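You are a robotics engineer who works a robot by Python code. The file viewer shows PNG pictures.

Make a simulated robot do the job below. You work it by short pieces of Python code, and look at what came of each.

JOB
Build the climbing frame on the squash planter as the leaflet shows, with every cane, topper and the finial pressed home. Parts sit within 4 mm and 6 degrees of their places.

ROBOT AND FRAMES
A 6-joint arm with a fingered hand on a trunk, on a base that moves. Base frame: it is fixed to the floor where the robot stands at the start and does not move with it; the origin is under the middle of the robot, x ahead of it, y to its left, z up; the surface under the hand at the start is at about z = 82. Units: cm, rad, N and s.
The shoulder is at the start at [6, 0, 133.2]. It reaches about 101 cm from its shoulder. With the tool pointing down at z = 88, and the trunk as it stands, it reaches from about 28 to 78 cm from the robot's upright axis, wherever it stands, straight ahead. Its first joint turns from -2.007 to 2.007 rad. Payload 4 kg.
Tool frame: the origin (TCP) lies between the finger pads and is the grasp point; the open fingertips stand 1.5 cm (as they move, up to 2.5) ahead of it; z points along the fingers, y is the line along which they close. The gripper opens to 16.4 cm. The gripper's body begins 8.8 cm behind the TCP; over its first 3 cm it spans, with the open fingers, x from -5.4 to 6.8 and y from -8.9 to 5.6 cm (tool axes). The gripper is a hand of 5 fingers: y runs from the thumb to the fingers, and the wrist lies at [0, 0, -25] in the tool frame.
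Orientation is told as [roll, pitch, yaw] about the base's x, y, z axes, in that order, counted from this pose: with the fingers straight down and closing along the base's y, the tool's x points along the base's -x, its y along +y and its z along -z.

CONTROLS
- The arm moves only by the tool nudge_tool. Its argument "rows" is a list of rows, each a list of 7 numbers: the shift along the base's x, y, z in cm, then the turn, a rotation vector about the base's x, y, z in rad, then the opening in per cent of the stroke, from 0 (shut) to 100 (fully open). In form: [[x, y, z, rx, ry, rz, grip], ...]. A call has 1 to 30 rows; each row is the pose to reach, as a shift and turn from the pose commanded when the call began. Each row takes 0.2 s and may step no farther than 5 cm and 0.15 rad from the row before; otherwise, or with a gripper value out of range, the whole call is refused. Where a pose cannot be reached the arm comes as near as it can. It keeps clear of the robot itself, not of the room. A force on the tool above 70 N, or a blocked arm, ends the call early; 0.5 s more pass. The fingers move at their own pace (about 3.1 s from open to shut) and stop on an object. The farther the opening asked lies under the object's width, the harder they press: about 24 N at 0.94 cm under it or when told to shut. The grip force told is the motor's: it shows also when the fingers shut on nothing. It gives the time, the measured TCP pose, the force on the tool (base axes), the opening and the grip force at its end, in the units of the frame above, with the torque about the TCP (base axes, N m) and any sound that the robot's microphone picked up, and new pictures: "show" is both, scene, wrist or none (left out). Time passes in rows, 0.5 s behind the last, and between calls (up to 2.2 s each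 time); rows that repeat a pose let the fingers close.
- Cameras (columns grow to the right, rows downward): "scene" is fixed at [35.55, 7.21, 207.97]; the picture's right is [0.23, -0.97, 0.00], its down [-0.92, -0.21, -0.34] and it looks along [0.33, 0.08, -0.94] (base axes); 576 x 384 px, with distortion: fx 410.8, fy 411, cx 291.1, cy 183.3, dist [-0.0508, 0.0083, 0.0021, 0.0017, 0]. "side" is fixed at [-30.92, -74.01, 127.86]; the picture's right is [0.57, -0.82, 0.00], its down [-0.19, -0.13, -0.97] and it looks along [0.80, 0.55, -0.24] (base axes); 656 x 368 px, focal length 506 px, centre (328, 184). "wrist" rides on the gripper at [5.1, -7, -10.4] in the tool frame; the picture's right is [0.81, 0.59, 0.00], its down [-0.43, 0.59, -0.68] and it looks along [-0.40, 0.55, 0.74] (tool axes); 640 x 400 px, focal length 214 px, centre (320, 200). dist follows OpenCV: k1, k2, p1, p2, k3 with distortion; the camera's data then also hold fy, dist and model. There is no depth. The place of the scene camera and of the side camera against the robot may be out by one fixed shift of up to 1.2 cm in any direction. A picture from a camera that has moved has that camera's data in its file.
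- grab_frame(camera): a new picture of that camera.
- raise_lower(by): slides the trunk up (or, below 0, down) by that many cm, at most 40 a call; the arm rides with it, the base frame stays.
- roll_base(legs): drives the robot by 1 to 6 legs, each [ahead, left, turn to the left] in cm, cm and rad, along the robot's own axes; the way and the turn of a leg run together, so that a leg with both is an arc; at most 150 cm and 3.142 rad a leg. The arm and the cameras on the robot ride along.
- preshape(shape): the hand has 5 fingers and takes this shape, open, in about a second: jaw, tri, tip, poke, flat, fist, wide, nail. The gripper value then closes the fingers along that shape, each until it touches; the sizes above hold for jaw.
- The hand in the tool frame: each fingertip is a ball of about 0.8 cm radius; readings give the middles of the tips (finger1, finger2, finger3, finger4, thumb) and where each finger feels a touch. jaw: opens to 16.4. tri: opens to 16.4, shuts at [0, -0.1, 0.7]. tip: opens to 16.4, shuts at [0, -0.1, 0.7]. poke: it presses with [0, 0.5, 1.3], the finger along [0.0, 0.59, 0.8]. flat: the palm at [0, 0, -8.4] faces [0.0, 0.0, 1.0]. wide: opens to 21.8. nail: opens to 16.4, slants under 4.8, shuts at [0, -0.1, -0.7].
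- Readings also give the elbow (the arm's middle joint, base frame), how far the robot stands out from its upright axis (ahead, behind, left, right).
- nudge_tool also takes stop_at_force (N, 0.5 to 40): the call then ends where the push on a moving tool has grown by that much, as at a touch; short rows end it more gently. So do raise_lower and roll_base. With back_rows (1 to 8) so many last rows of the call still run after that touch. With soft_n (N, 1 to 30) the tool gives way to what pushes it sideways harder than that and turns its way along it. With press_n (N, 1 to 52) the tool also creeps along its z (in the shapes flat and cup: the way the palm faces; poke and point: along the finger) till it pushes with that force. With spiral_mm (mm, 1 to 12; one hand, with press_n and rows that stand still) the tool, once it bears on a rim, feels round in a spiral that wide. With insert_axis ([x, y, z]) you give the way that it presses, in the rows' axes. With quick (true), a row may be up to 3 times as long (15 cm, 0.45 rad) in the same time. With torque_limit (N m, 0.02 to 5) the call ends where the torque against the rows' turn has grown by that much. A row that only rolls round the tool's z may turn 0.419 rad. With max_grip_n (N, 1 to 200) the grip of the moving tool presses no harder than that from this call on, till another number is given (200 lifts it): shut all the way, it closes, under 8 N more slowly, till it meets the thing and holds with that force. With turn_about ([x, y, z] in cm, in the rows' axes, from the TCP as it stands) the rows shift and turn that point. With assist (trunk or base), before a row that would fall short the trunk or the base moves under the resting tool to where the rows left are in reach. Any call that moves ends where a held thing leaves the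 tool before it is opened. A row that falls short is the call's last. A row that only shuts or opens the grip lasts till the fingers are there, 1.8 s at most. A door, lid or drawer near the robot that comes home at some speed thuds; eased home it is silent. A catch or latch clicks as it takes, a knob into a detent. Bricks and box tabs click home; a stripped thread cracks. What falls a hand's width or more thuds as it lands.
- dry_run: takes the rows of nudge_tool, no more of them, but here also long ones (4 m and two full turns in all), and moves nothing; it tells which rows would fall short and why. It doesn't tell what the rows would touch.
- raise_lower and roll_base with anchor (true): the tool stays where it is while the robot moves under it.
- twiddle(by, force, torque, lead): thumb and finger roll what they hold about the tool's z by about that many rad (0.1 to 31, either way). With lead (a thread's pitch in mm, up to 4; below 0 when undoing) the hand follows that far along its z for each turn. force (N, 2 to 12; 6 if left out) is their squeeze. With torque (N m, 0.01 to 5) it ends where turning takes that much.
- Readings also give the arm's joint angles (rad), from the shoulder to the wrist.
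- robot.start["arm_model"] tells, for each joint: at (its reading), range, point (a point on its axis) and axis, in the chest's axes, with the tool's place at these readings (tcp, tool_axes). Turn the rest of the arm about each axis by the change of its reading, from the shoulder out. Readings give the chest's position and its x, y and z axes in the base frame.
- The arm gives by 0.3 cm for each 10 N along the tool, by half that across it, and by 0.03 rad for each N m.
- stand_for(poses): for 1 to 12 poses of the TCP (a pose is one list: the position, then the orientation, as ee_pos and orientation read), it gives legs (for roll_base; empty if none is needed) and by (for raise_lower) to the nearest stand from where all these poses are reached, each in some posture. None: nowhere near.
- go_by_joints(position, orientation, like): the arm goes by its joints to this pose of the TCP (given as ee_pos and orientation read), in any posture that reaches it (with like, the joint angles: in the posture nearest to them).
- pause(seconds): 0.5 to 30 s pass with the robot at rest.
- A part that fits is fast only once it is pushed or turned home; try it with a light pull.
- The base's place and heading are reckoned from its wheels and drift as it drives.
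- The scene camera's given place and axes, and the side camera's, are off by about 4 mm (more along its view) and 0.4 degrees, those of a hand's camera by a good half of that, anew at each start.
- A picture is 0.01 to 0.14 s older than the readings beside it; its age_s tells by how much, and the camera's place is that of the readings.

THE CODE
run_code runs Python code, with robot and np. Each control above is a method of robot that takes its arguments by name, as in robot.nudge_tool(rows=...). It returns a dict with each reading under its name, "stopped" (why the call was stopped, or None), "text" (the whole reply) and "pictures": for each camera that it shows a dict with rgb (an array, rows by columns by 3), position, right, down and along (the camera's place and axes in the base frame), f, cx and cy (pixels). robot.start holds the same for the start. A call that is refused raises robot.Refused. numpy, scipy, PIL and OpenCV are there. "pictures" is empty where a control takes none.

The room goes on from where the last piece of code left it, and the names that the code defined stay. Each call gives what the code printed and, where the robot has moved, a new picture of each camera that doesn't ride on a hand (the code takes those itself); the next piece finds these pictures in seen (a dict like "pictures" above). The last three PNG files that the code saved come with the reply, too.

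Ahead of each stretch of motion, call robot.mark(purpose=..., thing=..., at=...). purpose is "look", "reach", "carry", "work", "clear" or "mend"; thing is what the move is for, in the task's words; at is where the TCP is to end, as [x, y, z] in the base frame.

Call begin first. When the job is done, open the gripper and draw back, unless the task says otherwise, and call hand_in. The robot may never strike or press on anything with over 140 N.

Request:
begin()

```text
The code runs in /workdir/runs/start0.
t: 0.0
ee_pos: [38.16, -31.48, 109.34]
orientation: [0.0, 0.002, -0.001]
contact_force: [-0.7, -0.5, 0.2]
ft_torque: [0.0, 0.0, 0.0]
grip_width: 16.42
gripper_force: 0.1
shape: jaw
fingertips: [[8.53, -2.85, 0.69], [5.35, 7.24, 0.71], [-5.33, 7.23, 0.71], [-8.46, -2.78, 0.77], [0.03, -9.05, 0.73]]
joint angles: [0.775, 0.398, 0.0, 2.094, 0.0, 0.649, -2.346]
elbow: [18.23, -11.89, 163.94]
trunk travel left (down, up): [-86.0, 13.0]
robot x, y, heading: [0.1, 0.06, 0.003]
stands out: [47.8, 30.8, 30.8, 41.3]
chest position: [-0.0, -0.02, 133.09]
chest axes: [[1.0, 0.0, -0.0009], [0.0, 1.0, 0.0003], [0.0009, -0.0003, 1.0]]
at 0 s; pictures: scene, side
```

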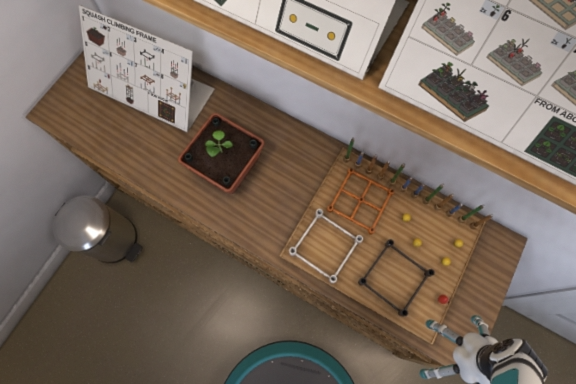

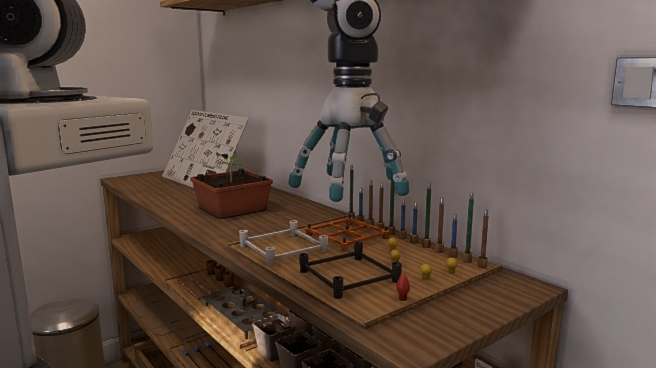

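```python
from PIL import Image
import cv2, json
print(robot.start.keys())
print(robot.start['arm_model'])
P=robot.start['pictures']
for k,v in P.items():
    print(k,{a:b for a,b in v.items() if a!='rgb'})
def up(im,box,s,name):
    Image.fromarray(im).crop(box).resize((int((box[2]-box[0])*s),int((box[3]-box[1])*s)),Image.LANCZOS).save(name)
up(P['scene']['rgb'],(70,0,280,200),6,'a.png')
up(P['scene']['rgb'],(270,125,510,345),5,'b.png')
w=robot.grab_frame(camera='wrist')
print(w.keys())
ww=w['pictures']['wrist']
print({a:b for a,b in ww.items() if a!='rgb'})
up(ww['rgb'],(0,0,640,400),2,'c.png')
```

```text
dict_keys(['stopped', 'text', 't', 'ee_pos', 'orientation', 'contact_force', 'ft_torque', 'grip_width', 'gripper_force', 'shape', 'fingertips', 'joint angles', 'elbow', 'trunk travel left (down, up)', 'robot x, y, heading', 'stands out', 'chest position', 'chest axes', 'pictures', 'arm_model'])
{'at': [0.77458, 0.39794, 0.0, 2.0937, -0.00017, 0.64996, -2.3452], 'range': [[-1.95477, 1.95477], [-0.31416, 2.70526], [0.0, 0.0], [0.03491, 2.56563], [-2.86234, 2.86234], [-1.41372, 1.41372], [-3.00197, 3.00197]], 'point': [[5.89, 0.04, -9.96], [5.89, 0.04, 0.04], [8.81, -2.82, 9.8], [18.2, -12.02, 31.06], [26.02, -19.67, 23.13], [37.92, -31.31, 1.26], [37.93, -31.31, -5.74]], 'axis': [[0.0009, -0.0003, -1.0], [0.6994, 0.7148, 0.0004], [0.0, 0.0, 0.0], [0.6994, 0.7148, 0.0004], [0.4332, -0.4235, -0.7956], [0.6993, 0.7149, 0.0003], [0.0008, -0.0004, -1.0]], 'slides': [False, False, False, False, False, False, False], 'tcp': [37.94, -31.32, -23.74], 'tool_axes': [[-1.0, -0.0001, -0.0008], [-0.0001, 1.0, -0.0004], [0.0008, -0.0004, -1.0]]}
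scene {'position': array([ 35.55,   7.21, 207.97]), 'right': array([ 0.2281, -0.9736,  0.    ]), 'down': array([-0.9163, -0.2147, -0.3381]), 'along': array([ 0.3292,  0.0771, -0.9411]), 'f': 410.8, 'cx': 291.1, 'cy': 183.3, 'fy': 411.0, 'dist': array([-0.0508,  0.0083,  0.0021,  0.0017,  0.    ]), 'model': 'radial', 'age_s': 0.111}
wrist {'position': array([ 33.  , -38.42, 119.66]), 'right': array([-0.8091,  0.5876,  0.0014]), 'down': array([0.4331, 0.5947, 0.6773]), 'along': array([ 0.3971,  0.5487, -0.7357]), 'f': 213.6, 'cx': 320.0, 'cy': 200.0, 'age_s': 0.046}
side {'position': array([-30.92, -74.01, 127.86]), 'right': array([ 0.5686, -0.8226,  0.    ]), 'down': array([-0.1943, -0.1343, -0.9717]), 'along': array([ 0.7994,  0.5525, -0.2362]), 'f': 505.5, 'cx': 328.0, 'cy': 184.0, 'age_s': 0.076}
dict_keys(['stopped', 'text', 'taken', 'pictures'])
{'position': array([ 33.  , -38.42, 119.66]), 'right': array([-0.8091,  0.5876,  0.0014]), 'down': array([0.4331, 0.5947, 0.6773]), 'along': array([ 0.3971,  0.5487, -0.7357]), 'f': 213.6, 'cx': 320.0, 'cy': 200.0, 'age_s': 0.046}
at 0 s; pictures: a.png, b.png, c.png
```

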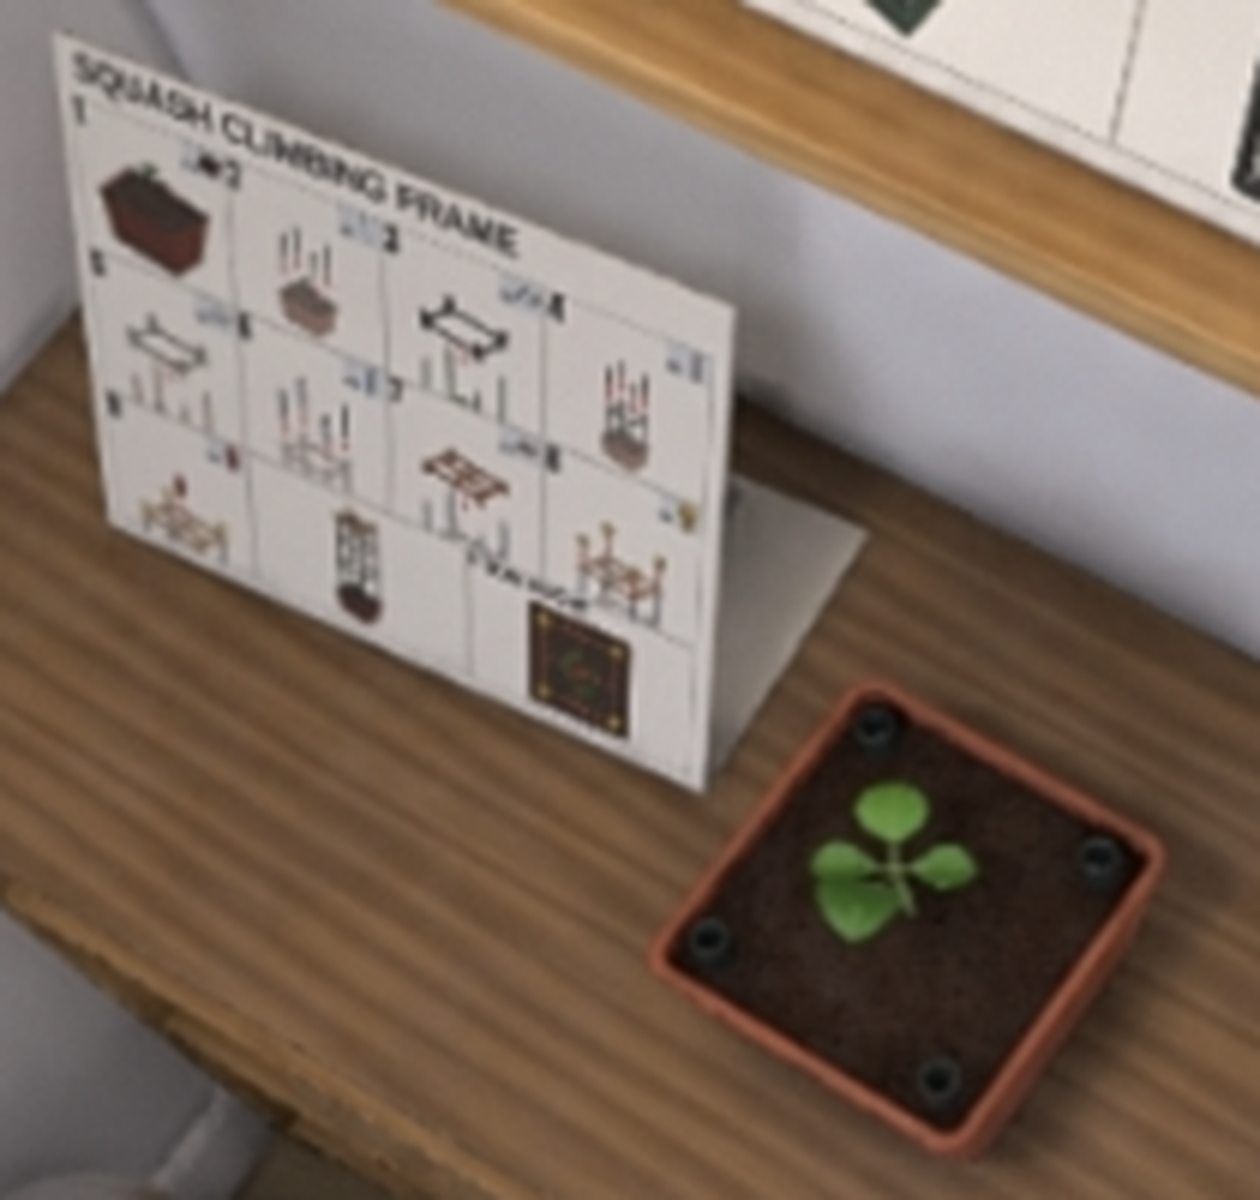

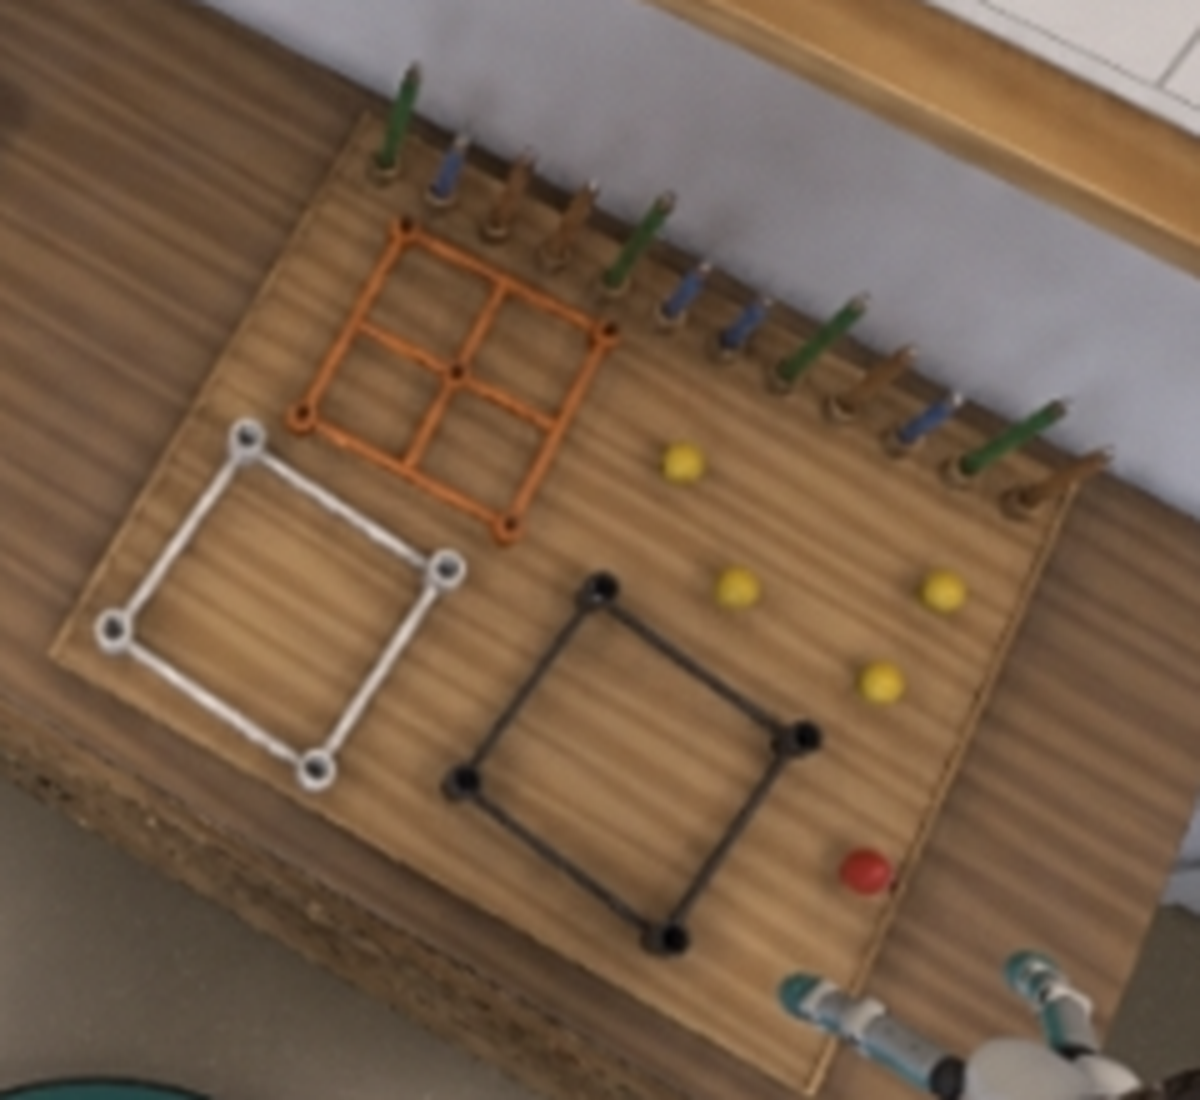

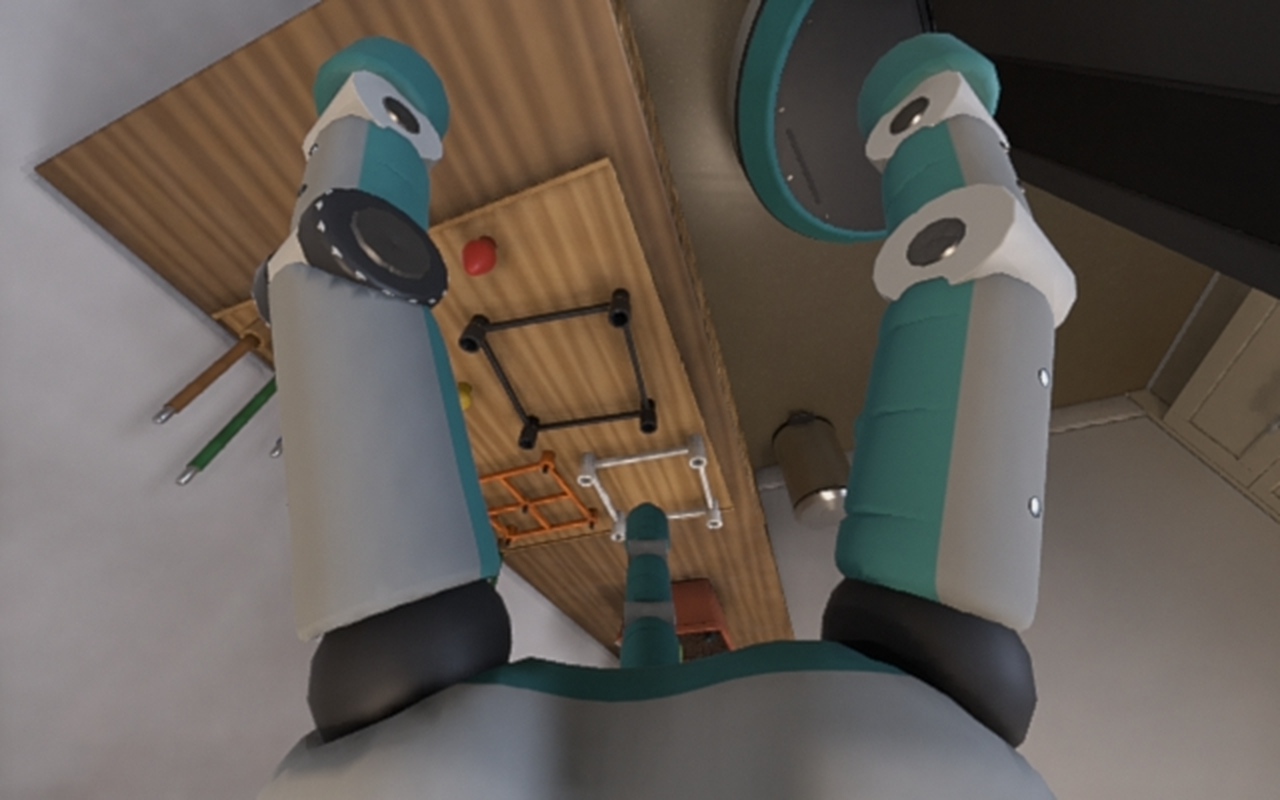

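```python
up(P['side']['rgb'],(150,100,290,230),9,'a.png')
up(P['side']['rgb'],(220,150,510,330),5,'b.png')
a=robot.grab_frame(camera='scene')['pictures']['scene']['rgb'].astype(float)
b=robot.grab_frame(camera='scene')['pictures']['scene']['rgb'].astype(float)
print(np.abs(a-b).mean(), np.abs(a-P['scene']['rgb']).mean())
im=P['scene']['rgb']
src=np.float32([[79,5.5],[192.5,51],[187.5,132],[88,87]])
H=cv2.getPerspectiveTransform(src,np.float32([[0,0],[1400,0],[1400,1000],[0,1000]]))
Image.fromarray(cv2.warpPerspective(im,H,(1400,1000),flags=cv2.INTER_CUBIC)).save('c.png')
```

```text
0.7995047863618827 0.8007043909143519
at 0 s; pictures: a.png, b.png, c.png
```

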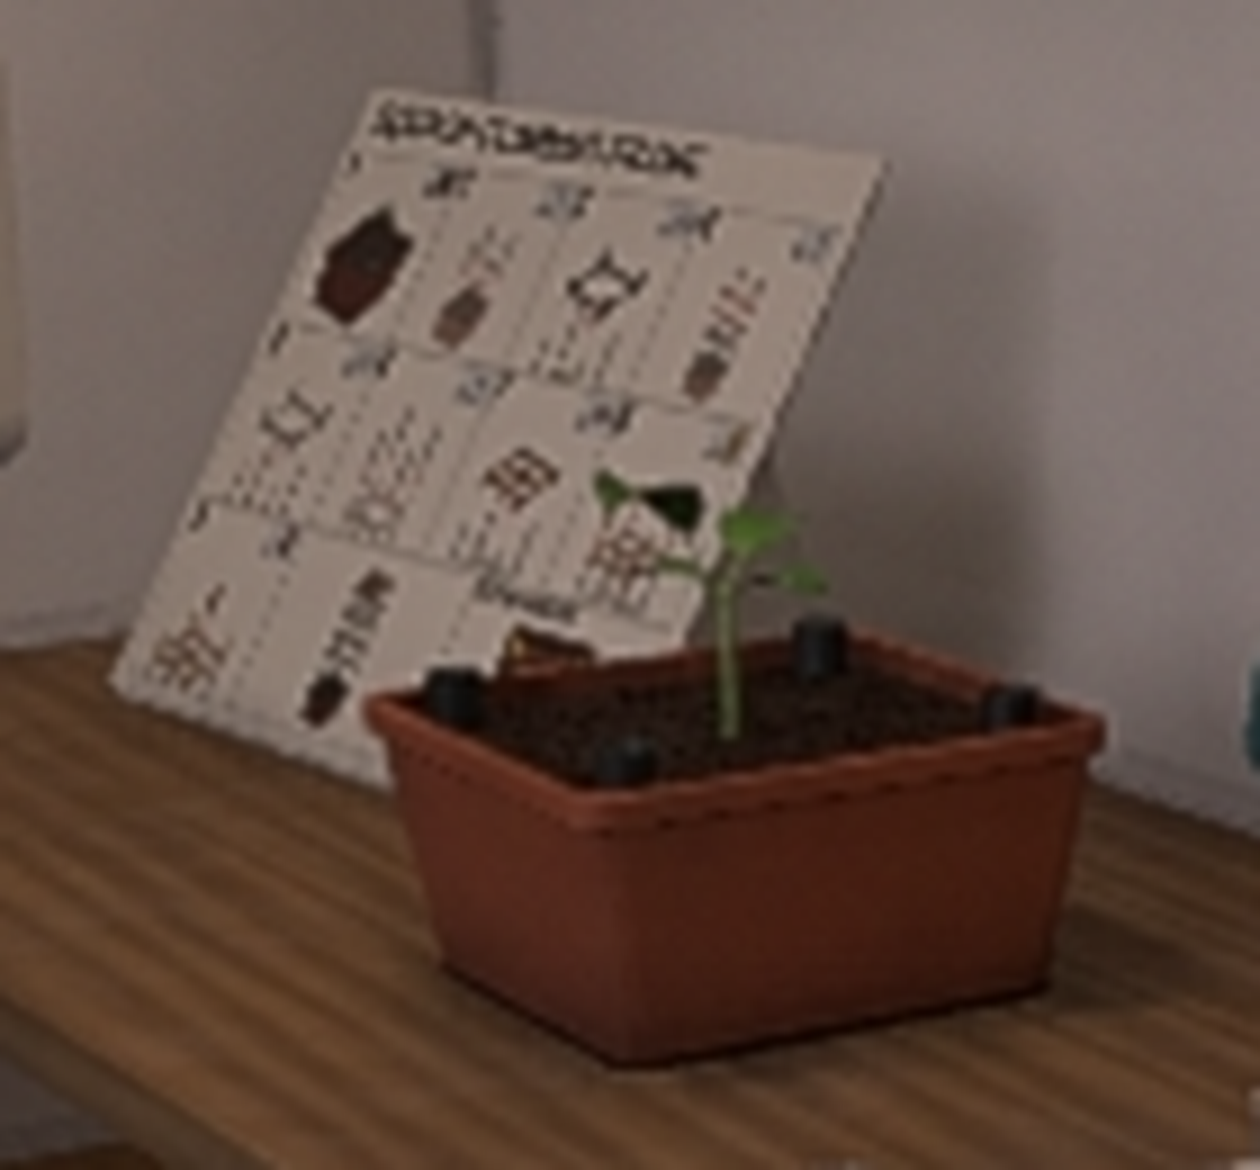

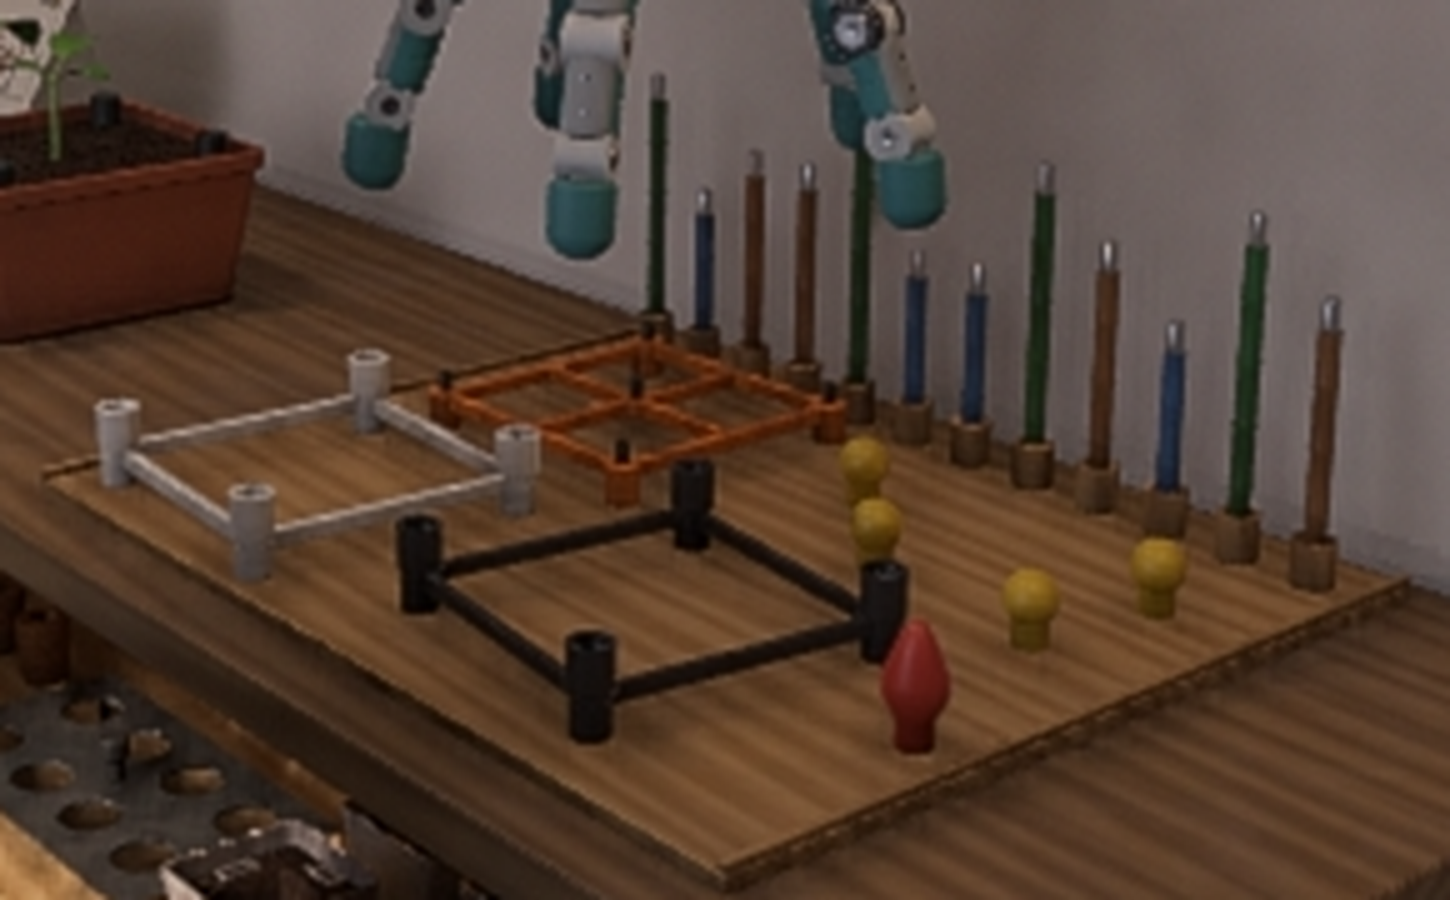

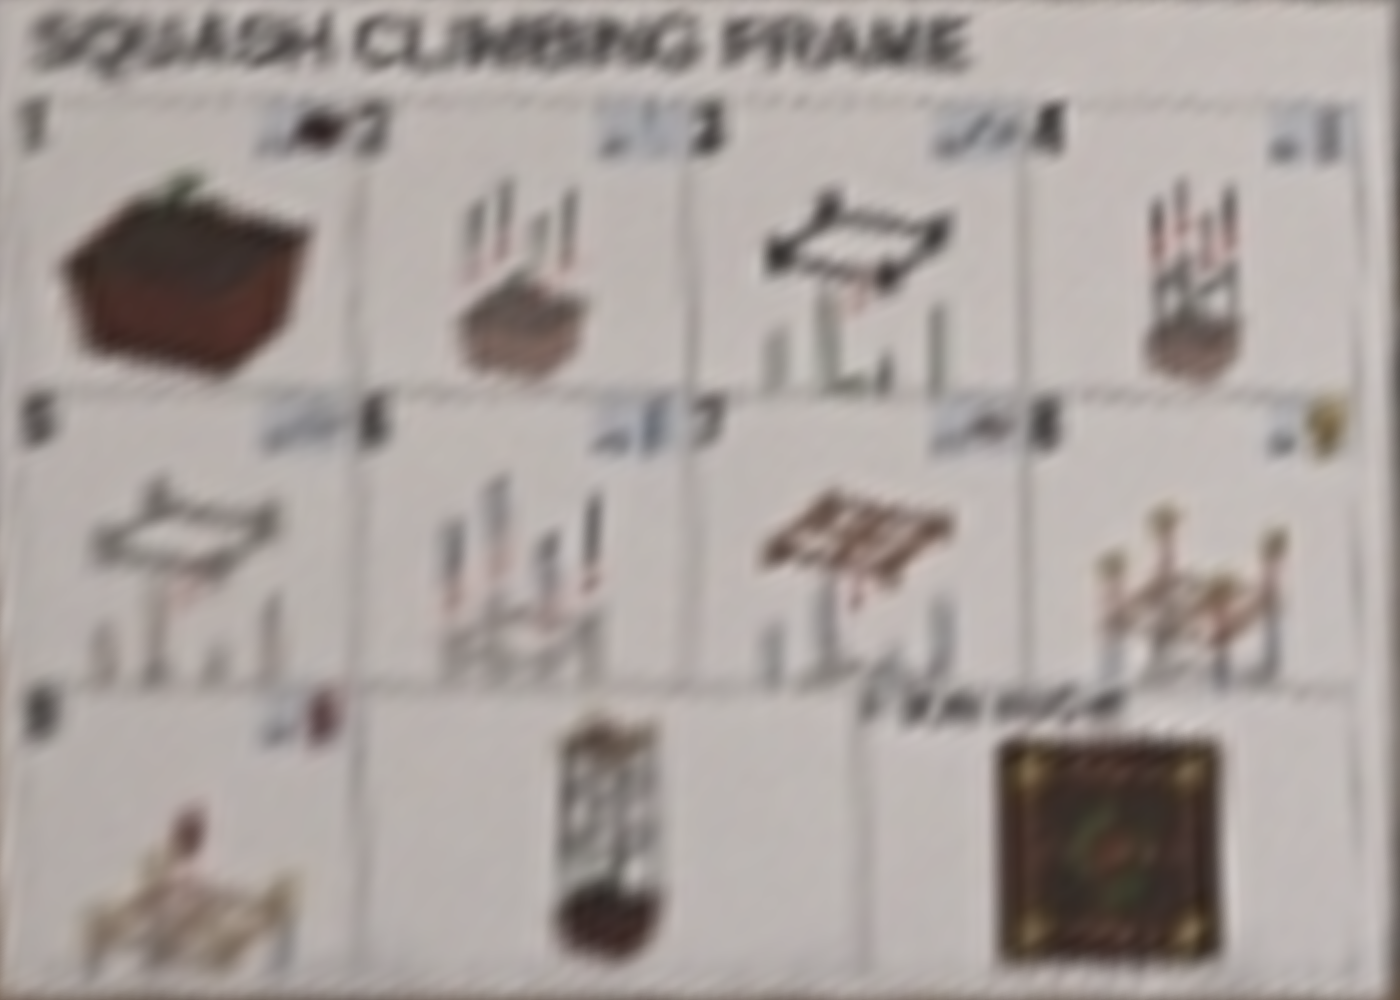

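```python
from scipy.spatial.transform import Rotation as Rot
from scipy.optimize import least_squares
np.set_printoptions(precision=2,suppress=True,linewidth=160)
def Kd(c):
    K=np.array([[c['f'],0,c['cx']],[0,c.get('fy',c['f']),c['cy']],[0,0,1.]])
    d=np.array(c.get('dist',np.zeros(5)),float)
    return K,d
def Rc(c): return np.array([c['right'],c['down'],c['along']],float)
def ray(c,uv):
    K,d=Kd(c)
    n=cv2.undistortPoints(np.array([[uv]],float),K,d)[0,0]
    v=Rc(c).T@np.array([n[0],n[1],1]); return np.array(c['position'],float),v/np.linalg.norm(v)
def proj(c,X):
    K,d=Kd(c); X=np.atleast_2d(np.array(X,float))
    Y=(X-c['position'])@Rc(c).T
    uv,_=cv2.projectPoints(Y,np.zeros(3),np.zeros(3),K,d)
    uv=uv[:,0]
    return uv[0] if len(uv)==1 else uv
def onz(c,uv,z):
    o,v=ray(c,uv); return o+v*(z-o[2])/v[2]
def tri(obs):
    A=np.zeros((3,3));b=np.zeros(3);rs=[]
    for c,uv in obs:
        o,v=ray(c,uv);M=np.eye(3)-np.outer(v,v);A+=M;b+=M@o;rs.append((o,M))
    X=np.linalg.solve(A,b)
    return X,np.array([np.linalg.norm(M@(X-o)) for o,M in rs])
def avg(cam,n=6):
    L=[robot.grab_frame(camera=cam)['pictures'][cam] for i in range(n)]
    c=dict(L[-1]); c['rgb']=np.clip(np.mean([l['rgb'].astype(float) for l in L],0)+.5,0,255).astype(np.uint8); return c
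S0=avg('scene');D0=avg('side');W0=avg('wrist')
def sc(x,y): return (270+x/5-.5,125+y/5-.5)
def sd(x,y): return (220+x/5-.5,150+y/5-.5)
def sca(x,y): return (70+x/6-.5,y/6-.5)
def sda(x,y): return (150+x/9-.5,100+y/9-.5)
pairs={
'g1':(sc(414,68),sd(657,75)),'b1':(sc(463,140),sd(704,190)),'n1':(sc(529,153),sd(756,152)),'n2':(sc(594,185),sd(808,165)),
'b2':(sc(706,264),sd(918,252)),'b3':(sc(768,299),sd(978,264)),'g3':(sc(864,299),sd(1046,163)),'n3':(sc(912,350),sd(1108,241)),
'b4':(sc(958,399),sd(1176,322)),'g4':(sc(1064,404),sd(1258,212)),'n4':(sc(1108,456),sd(1331,297)),
'w1':(sc(246,436),sd(368,356)),'w2':(sc(447,568),sd(517,431)),'w3':(sc(316,769),sd(252,492)),'w4':(sc(113,628),sd(117,405)),
'k1':(sc(602,587),sd(692,465)),'k2':(sc(806,737),sd(884,567)),'k3':(sc(673,939),sd(590,639)),'k4':(sc(466,779),sd(419,522)),
'o1':(sc(406,225),sd(648,322)),'o2':(sc(611,329),sd(830,384)),'o3':(sc(511,524),sd(622,440)),'o4':(sc(302,412),sd(446,372)),'oc':(sc(457,371),sd(636,379)),
'y1':(sc(684,464),sd(864,460)),'y2':(sc(738,588),sd(877,523)),'y3':(sc(943,592),sd(1159,563)),'y4':(sc(882,683),sd(1031,596)),
'red':(sc(866,871),sd(916,682)),
'p1':(sca(875,727),sda(820,625)),'p2':(sca(1099,859),sda(1012,692)),'p3':(sca(938,1079),sda(627,748)),'p4':(sca(709,940),sda(453,677)),
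'board_near_r':(sc(812,1092),sd(724,872)),'board_near_l':(sc(52,652),sd(42,475)),'board_far_r':(sc(1080,482),sd(1408,580)),
'leafTL':(sca(55,33),sda(372,90)),'leafTR':(sca(735,305),sda(888,158)),'leafBL':(sca(108,522),sda(108,685)),
}
X0={}
for k,(a,b) in pairs.items():
    X,e=tri([(S0,a),(D0,b)]);X0[k]=X;print(k,X,e)
up(D0['rgb'],(130,0,420,120),4,'a.png')
up(S0['rgb'],(0,0,576,384),2.5,'b.png')
```

```text
g1 [91.39  2.09 98.81] [0.31 0.31]
b1 [90.31 -1.94 92.76] [0.4 0.4]
n1 [89.11 -5.82 95.69] [0.23 0.23]
n2 [87.88 -9.85 95.76] [0.29 0.29]
b2 [ 85.82 -17.67  92.55] [0.32 0.32]
b3 [ 84.41 -21.63  92.82] [0.2 0.2]
g3 [ 83.15 -25.52  98.88] [0.11 0.11]
n3 [ 81.98 -29.46  95.78] [0.17 0.17]
b4 [ 80.87 -33.49  92.66] [0.14 0.14]
g4 [ 79.62 -37.33  98.83] [0.01 0.01]
n4 [ 78.32 -41.31  95.76] [0.03 0.03]
w1 [70.72  7.13 86.27] [0.43 0.43]
w2 [65.46 -6.34 86.27] [0.4 0.4]
w3 [51.99 -0.98 86.13] [0.45 0.45]
w4 [57.23 12.45 86.26] [0.55 0.55]
k1 [ 66.52 -15.68  86.13] [0.34 0.34]
k2 [ 60.47 -28.85  86.1 ] [0.25 0.25]
k3 [ 47.3  -22.71  86.1 ] [0.39 0.39]
k4 [53.4  -9.58 86.15] [0.47 0.47]
o1 [87.23 -0.08 85.26] [0.3 0.3]
o2 [ 83.28 -14.    85.24] [0.27 0.27]
o3 [69.34 -9.86 85.35] [0.3 0.3]
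o4 [73.4   4.   85.22] [0.36 0.36]
oc [78.3  -4.97 85.17] [0.3 0.3]
y1 [ 75.86 -19.91  84.43] [0.25 0.25]
y2 [ 68.88 -24.23  84.33] [0.25 0.25]
y3 [ 71.59 -36.72  84.31] [0.1 0.1]
y4 [ 65.13 -33.56  84.27] [0.2 0.2]
red [ 53.86 -33.7   84.62] [0.23 0.23]
p1 [90.62 45.32 92.41] [0.58 0.58]
p2 [85.94 31.65 92.46] [0.45 0.45]
p3 [72.31 36.41 92.46] [0.54 0.54]
p4 [76.96 50.12 92.27] [0.59 0.59]
board_near_r [ 41.03 -32.77  81.95] [0.45 0.45]
board_near_l [55.51 16.02 82.29] [0.73 0.73]
board_far_r [ 81.17 -45.22  82.28] [0.25 0.25]
leafTL [113.04  94.95 108.08] [0.66 0.66]
leafTR [103.99  53.76 108.26] [0.51 0.51]
leafBL [98.79 98.83 81.65] [0.72 0.72]
at 0 s; pictures: a.png, b.png
```

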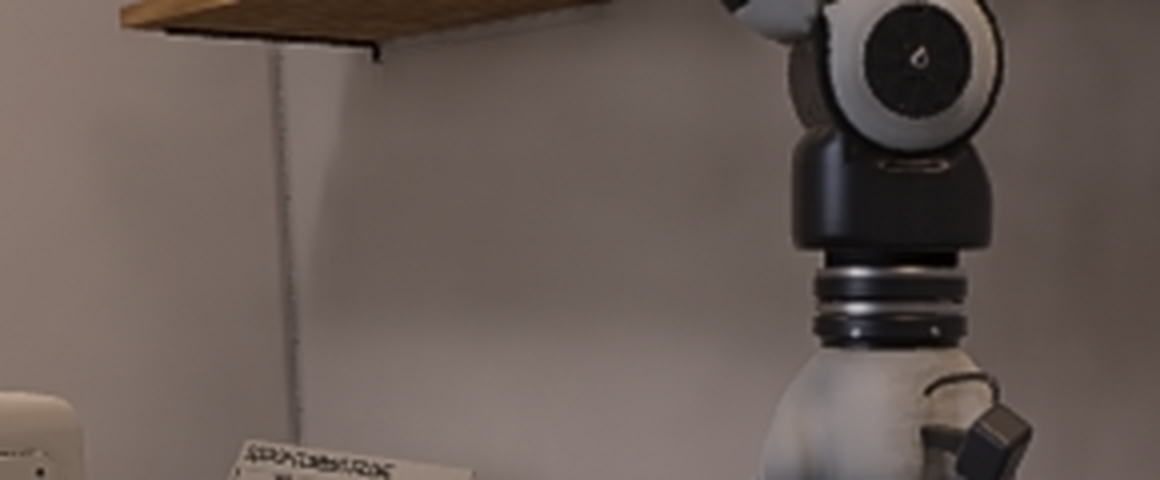

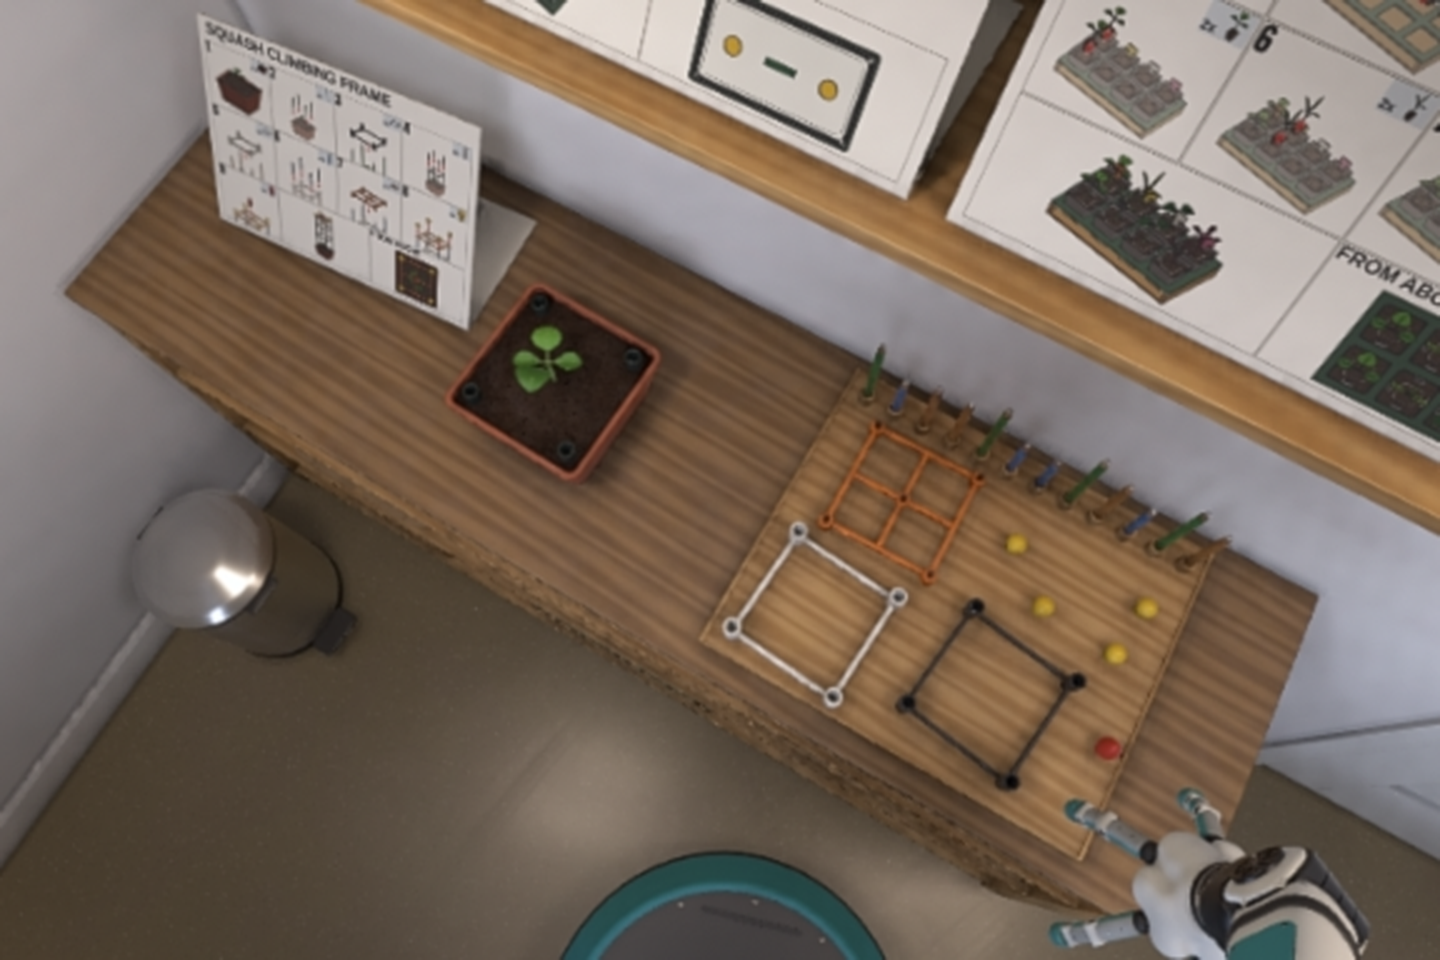

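```python
th=np.arctan2(13.07,43.4)
U=np.array([np.cos(th),-np.sin(th),0]);V=np.array([np.sin(th),np.cos(th),0]);Z=np.array([0,0,1.])
TB=np.array([U,V,Z])
for k in X0: print(k,TB@X0[k])
def s2(x,y): return (x/2.5-.5,y/2.5-.5)
for nm,p in dict(fl=(66,292),br=(1318,597),f1=(450,540),f2=(1000,870),back=(700,275),fr=(1225,830)).items(): print(nm,TB@onz(S0,s2(*p),81.7))
# shelf
o1,v1=ray(S0,s2(352,0));o2,v2=ray(S0,s2(1440,531));n=np.cross(v1,v2)
for p in [(122,28),(122,14)]:
    o,v=ray(D0,(130+p[0]/4-.5,p[1]/4-.5)); t=((o1-o)@n)/(v@n); print('shelf corner',TB@(o+t*v))
for z in [135,140,145,150]:
    print(z,TB@onz(S0,s2(352,0),z),TB@onz(S0,s2(1440,531),z))
o,v=ray(D0,(130+380/4,42/4))
for u in [88,90,92,94]:
    t=(u-U@o)/(U@v);print(TB@(o+t*v))
o,v=ray(D0,(130+610/4,0/4))
for u in [88,90,92,94]:
    t=(u-U@o)/(U@v);print(TB@(o+t*v))
up(D0['rgb'],(0,0,656,368),2.2,'a.png')
```

```text
g1 [86.91 28.35 98.81]
b1 [87.04 24.18 92.76]
n1 [87.   20.13 95.69]
n2 [86.99 15.91 95.76]
b2 [87.27  7.83 92.55]
b3 [87.06  3.63 92.82]
g3 [86.98 -0.46 98.88]
n3 [87.   -4.57 95.78]
b4 [87.09 -8.74 92.66]
g4 [ 87.   -12.79  98.83]
n4 [ 86.91 -16.97  95.76]
w1 [65.66 27.22 86.27]
w2 [64.51 12.8  86.27]
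w3 [50.06 14.05 86.13]
w4 [51.21 28.43 86.26]
k1 [68.22  4.16 86.13]
k2 [ 66.22 -10.19  86.1 ]
k3 [51.84 -8.1  86.1 ]
k4 [53.9   6.23 86.15]
o1 [83.54 25.08 85.26]
o2 [83.78 10.61 85.24]
o3 [69.24 10.55 85.35]
o4 [69.13 25.   85.22]
oc [76.41 17.82 85.17]
y1 [78.38  2.81 84.43]
y2 [72.94 -3.34 84.33]
y3 [ 79.14 -14.52  84.31]
y4 [ 72.04 -13.35  84.27]
red [ 61.28 -16.73  84.62]
p1 [73.7  69.53 92.41]
p2 [73.16 55.09 92.46]
p3 [58.73 55.71 92.46]
p4 [59.24 70.18 92.27]
board_near_r [ 48.73 -19.54  81.95]
board_near_l [48.54 31.35 82.29]
board_far_r [ 90.76 -19.89  82.28]
leafTL [ 80.86 123.51 108.08]
leafTR [ 84.07  81.46 108.26]
leafBL [ 66.1  123.12  81.65]
fl [ 46.13 134.56  81.7 ]
br [ 92.49 -33.83  81.7 ]
f1 [44.05 65.24 81.7 ]
f2 [ 43.38 -12.23  81.7 ]
back [93.03 57.03 81.7 ]
fr [ 60.38 -33.48  81.7 ]
shelf corner [ 68.34 118.75 148.07]
shelf corner [ 67.7  116.82 149.13]
135 [ 76.34  82.89 135.  ] [ 76.46 -18.84 135.  ]
140 [ 73.3   78.38 140.  ] [ 73.41 -16.38 140.  ]
145 [ 70.26  73.88 145.  ] [ 70.36 -13.91 145.  ]
150 [ 67.22  69.37 150.  ] [ 67.32 -11.44 150.  ]
[ 88.   104.07 146.69]
[ 90.   107.89 147.08]
[ 92.   111.71 147.48]
[ 94.   115.53 147.87]
[ 88.    64.42 147.05]
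[ 90.    67.42 147.45]
[ 92.    70.41 147.85]
[ 94.    73.41 148.25]
at 0 s; pictures: a.png
```

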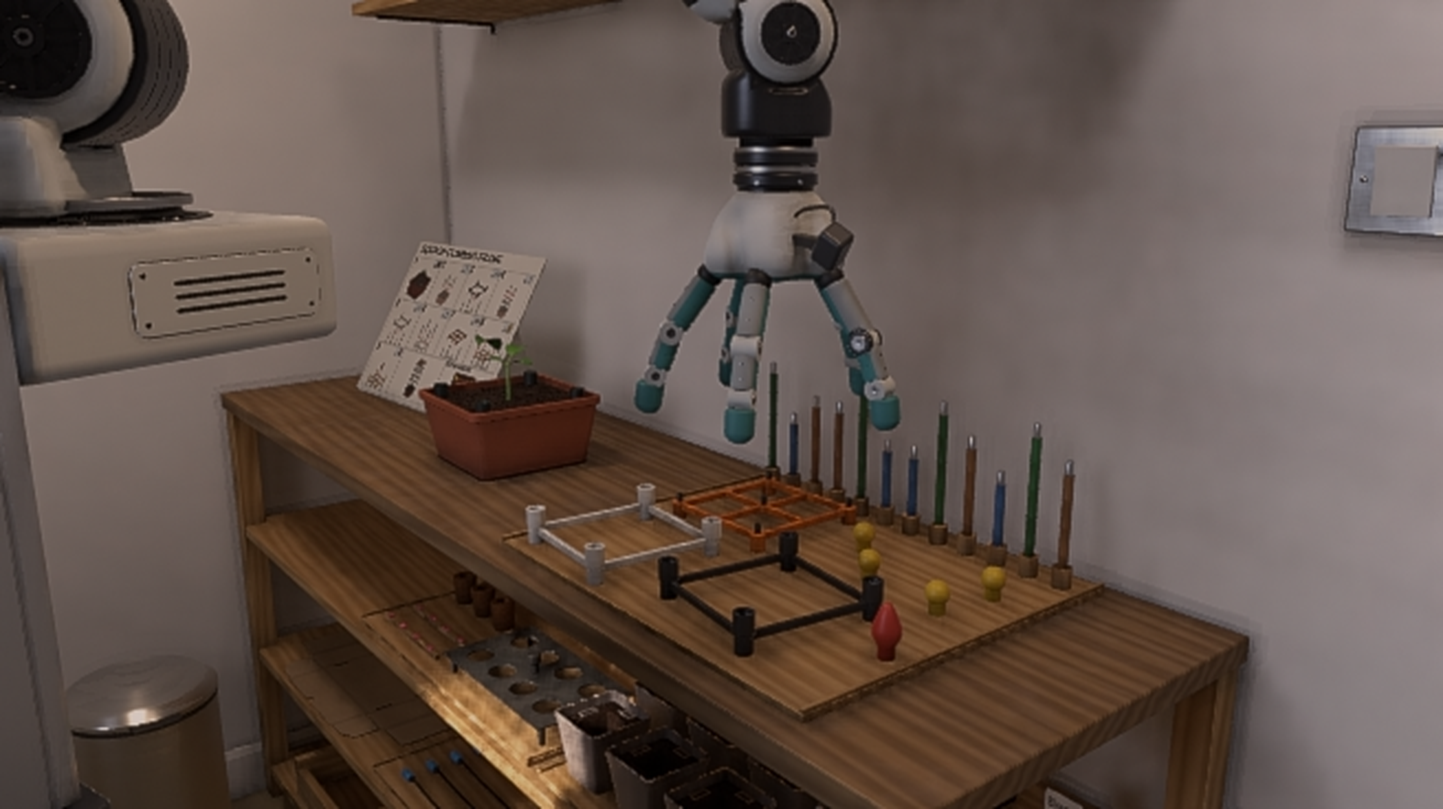

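```python
S1=avg('scene',24)
im=S1['rgb']
wp=cv2.warpPerspective(im,H,(1400,1000),flags=cv2.INTER_LANCZOS4).astype(float)
bg=np.median(wp.reshape(-1,3),0); print(bg)
n=wp/bg
g=n.mean(2,keepdims=True)
out=np.clip((g+(n-g)*4)*220,0,255).astype(np.uint8)
Image.fromarray(out).save('a.png')
up(im,(60,130,480,384),3.4,'b.png')
AM=robot.start['arm_model']
q0=np.array(AM['at']);PT=np.array(AM['point']);AX=np.array(AM['axis']);RG=np.array(AM['range'])
T0=np.array(AM['tcp']);R0=np.array(AM['tool_axes']).T
def fk(q):
    R=np.eye(3);t=np.zeros(3);pts=[]
    for i in range(7):
        pts.append(R@PT[i]+t)
        if np.linalg.norm(AX[i])<.5: continue
        Ri=Rot.from_rotvec(AX[i]/np.linalg.norm(AX[i])*(q[i]-q0[i])).as_matrix()
        t=R@(PT[i]-Ri@PT[i])+t;R=R@Ri
    return R@T0+t,R@R0,np.array(pts)
print(fk(q0))
for nm,p in dict(a=(300,340),b=(290,341)).items():
    for z in [25,30,35]: print(TB@onz(S0,p,z))
```

```text
[182. 175. 172.]
(array([ 37.94, -31.32, -23.74]), array([[-1., -0.,  0.],
       [-0.,  1., -0.],
       [-0., -0., -1.]]), array([[  5.89,   0.04,  -9.96],
       [  5.89,   0.04,   0.04],
       [  8.81,  -2.82,   9.8 ],
       [ 18.2 , -12.02,  31.06],
       [ 26.02, -19.67,  23.13],
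       [ 37.92, -31.31,   1.26],
       [ 37.93, -31.31,  -5.74]]))
[30.48 12.05 25.  ]
[30.52 12.19 30.  ]
[30.56 12.33 35.  ]
[28.04 15.47 25.  ]
[28.15 15.52 30.  ]
[28.26 15.56 35.  ]
at 0 s; pictures: a.png, b.png
```

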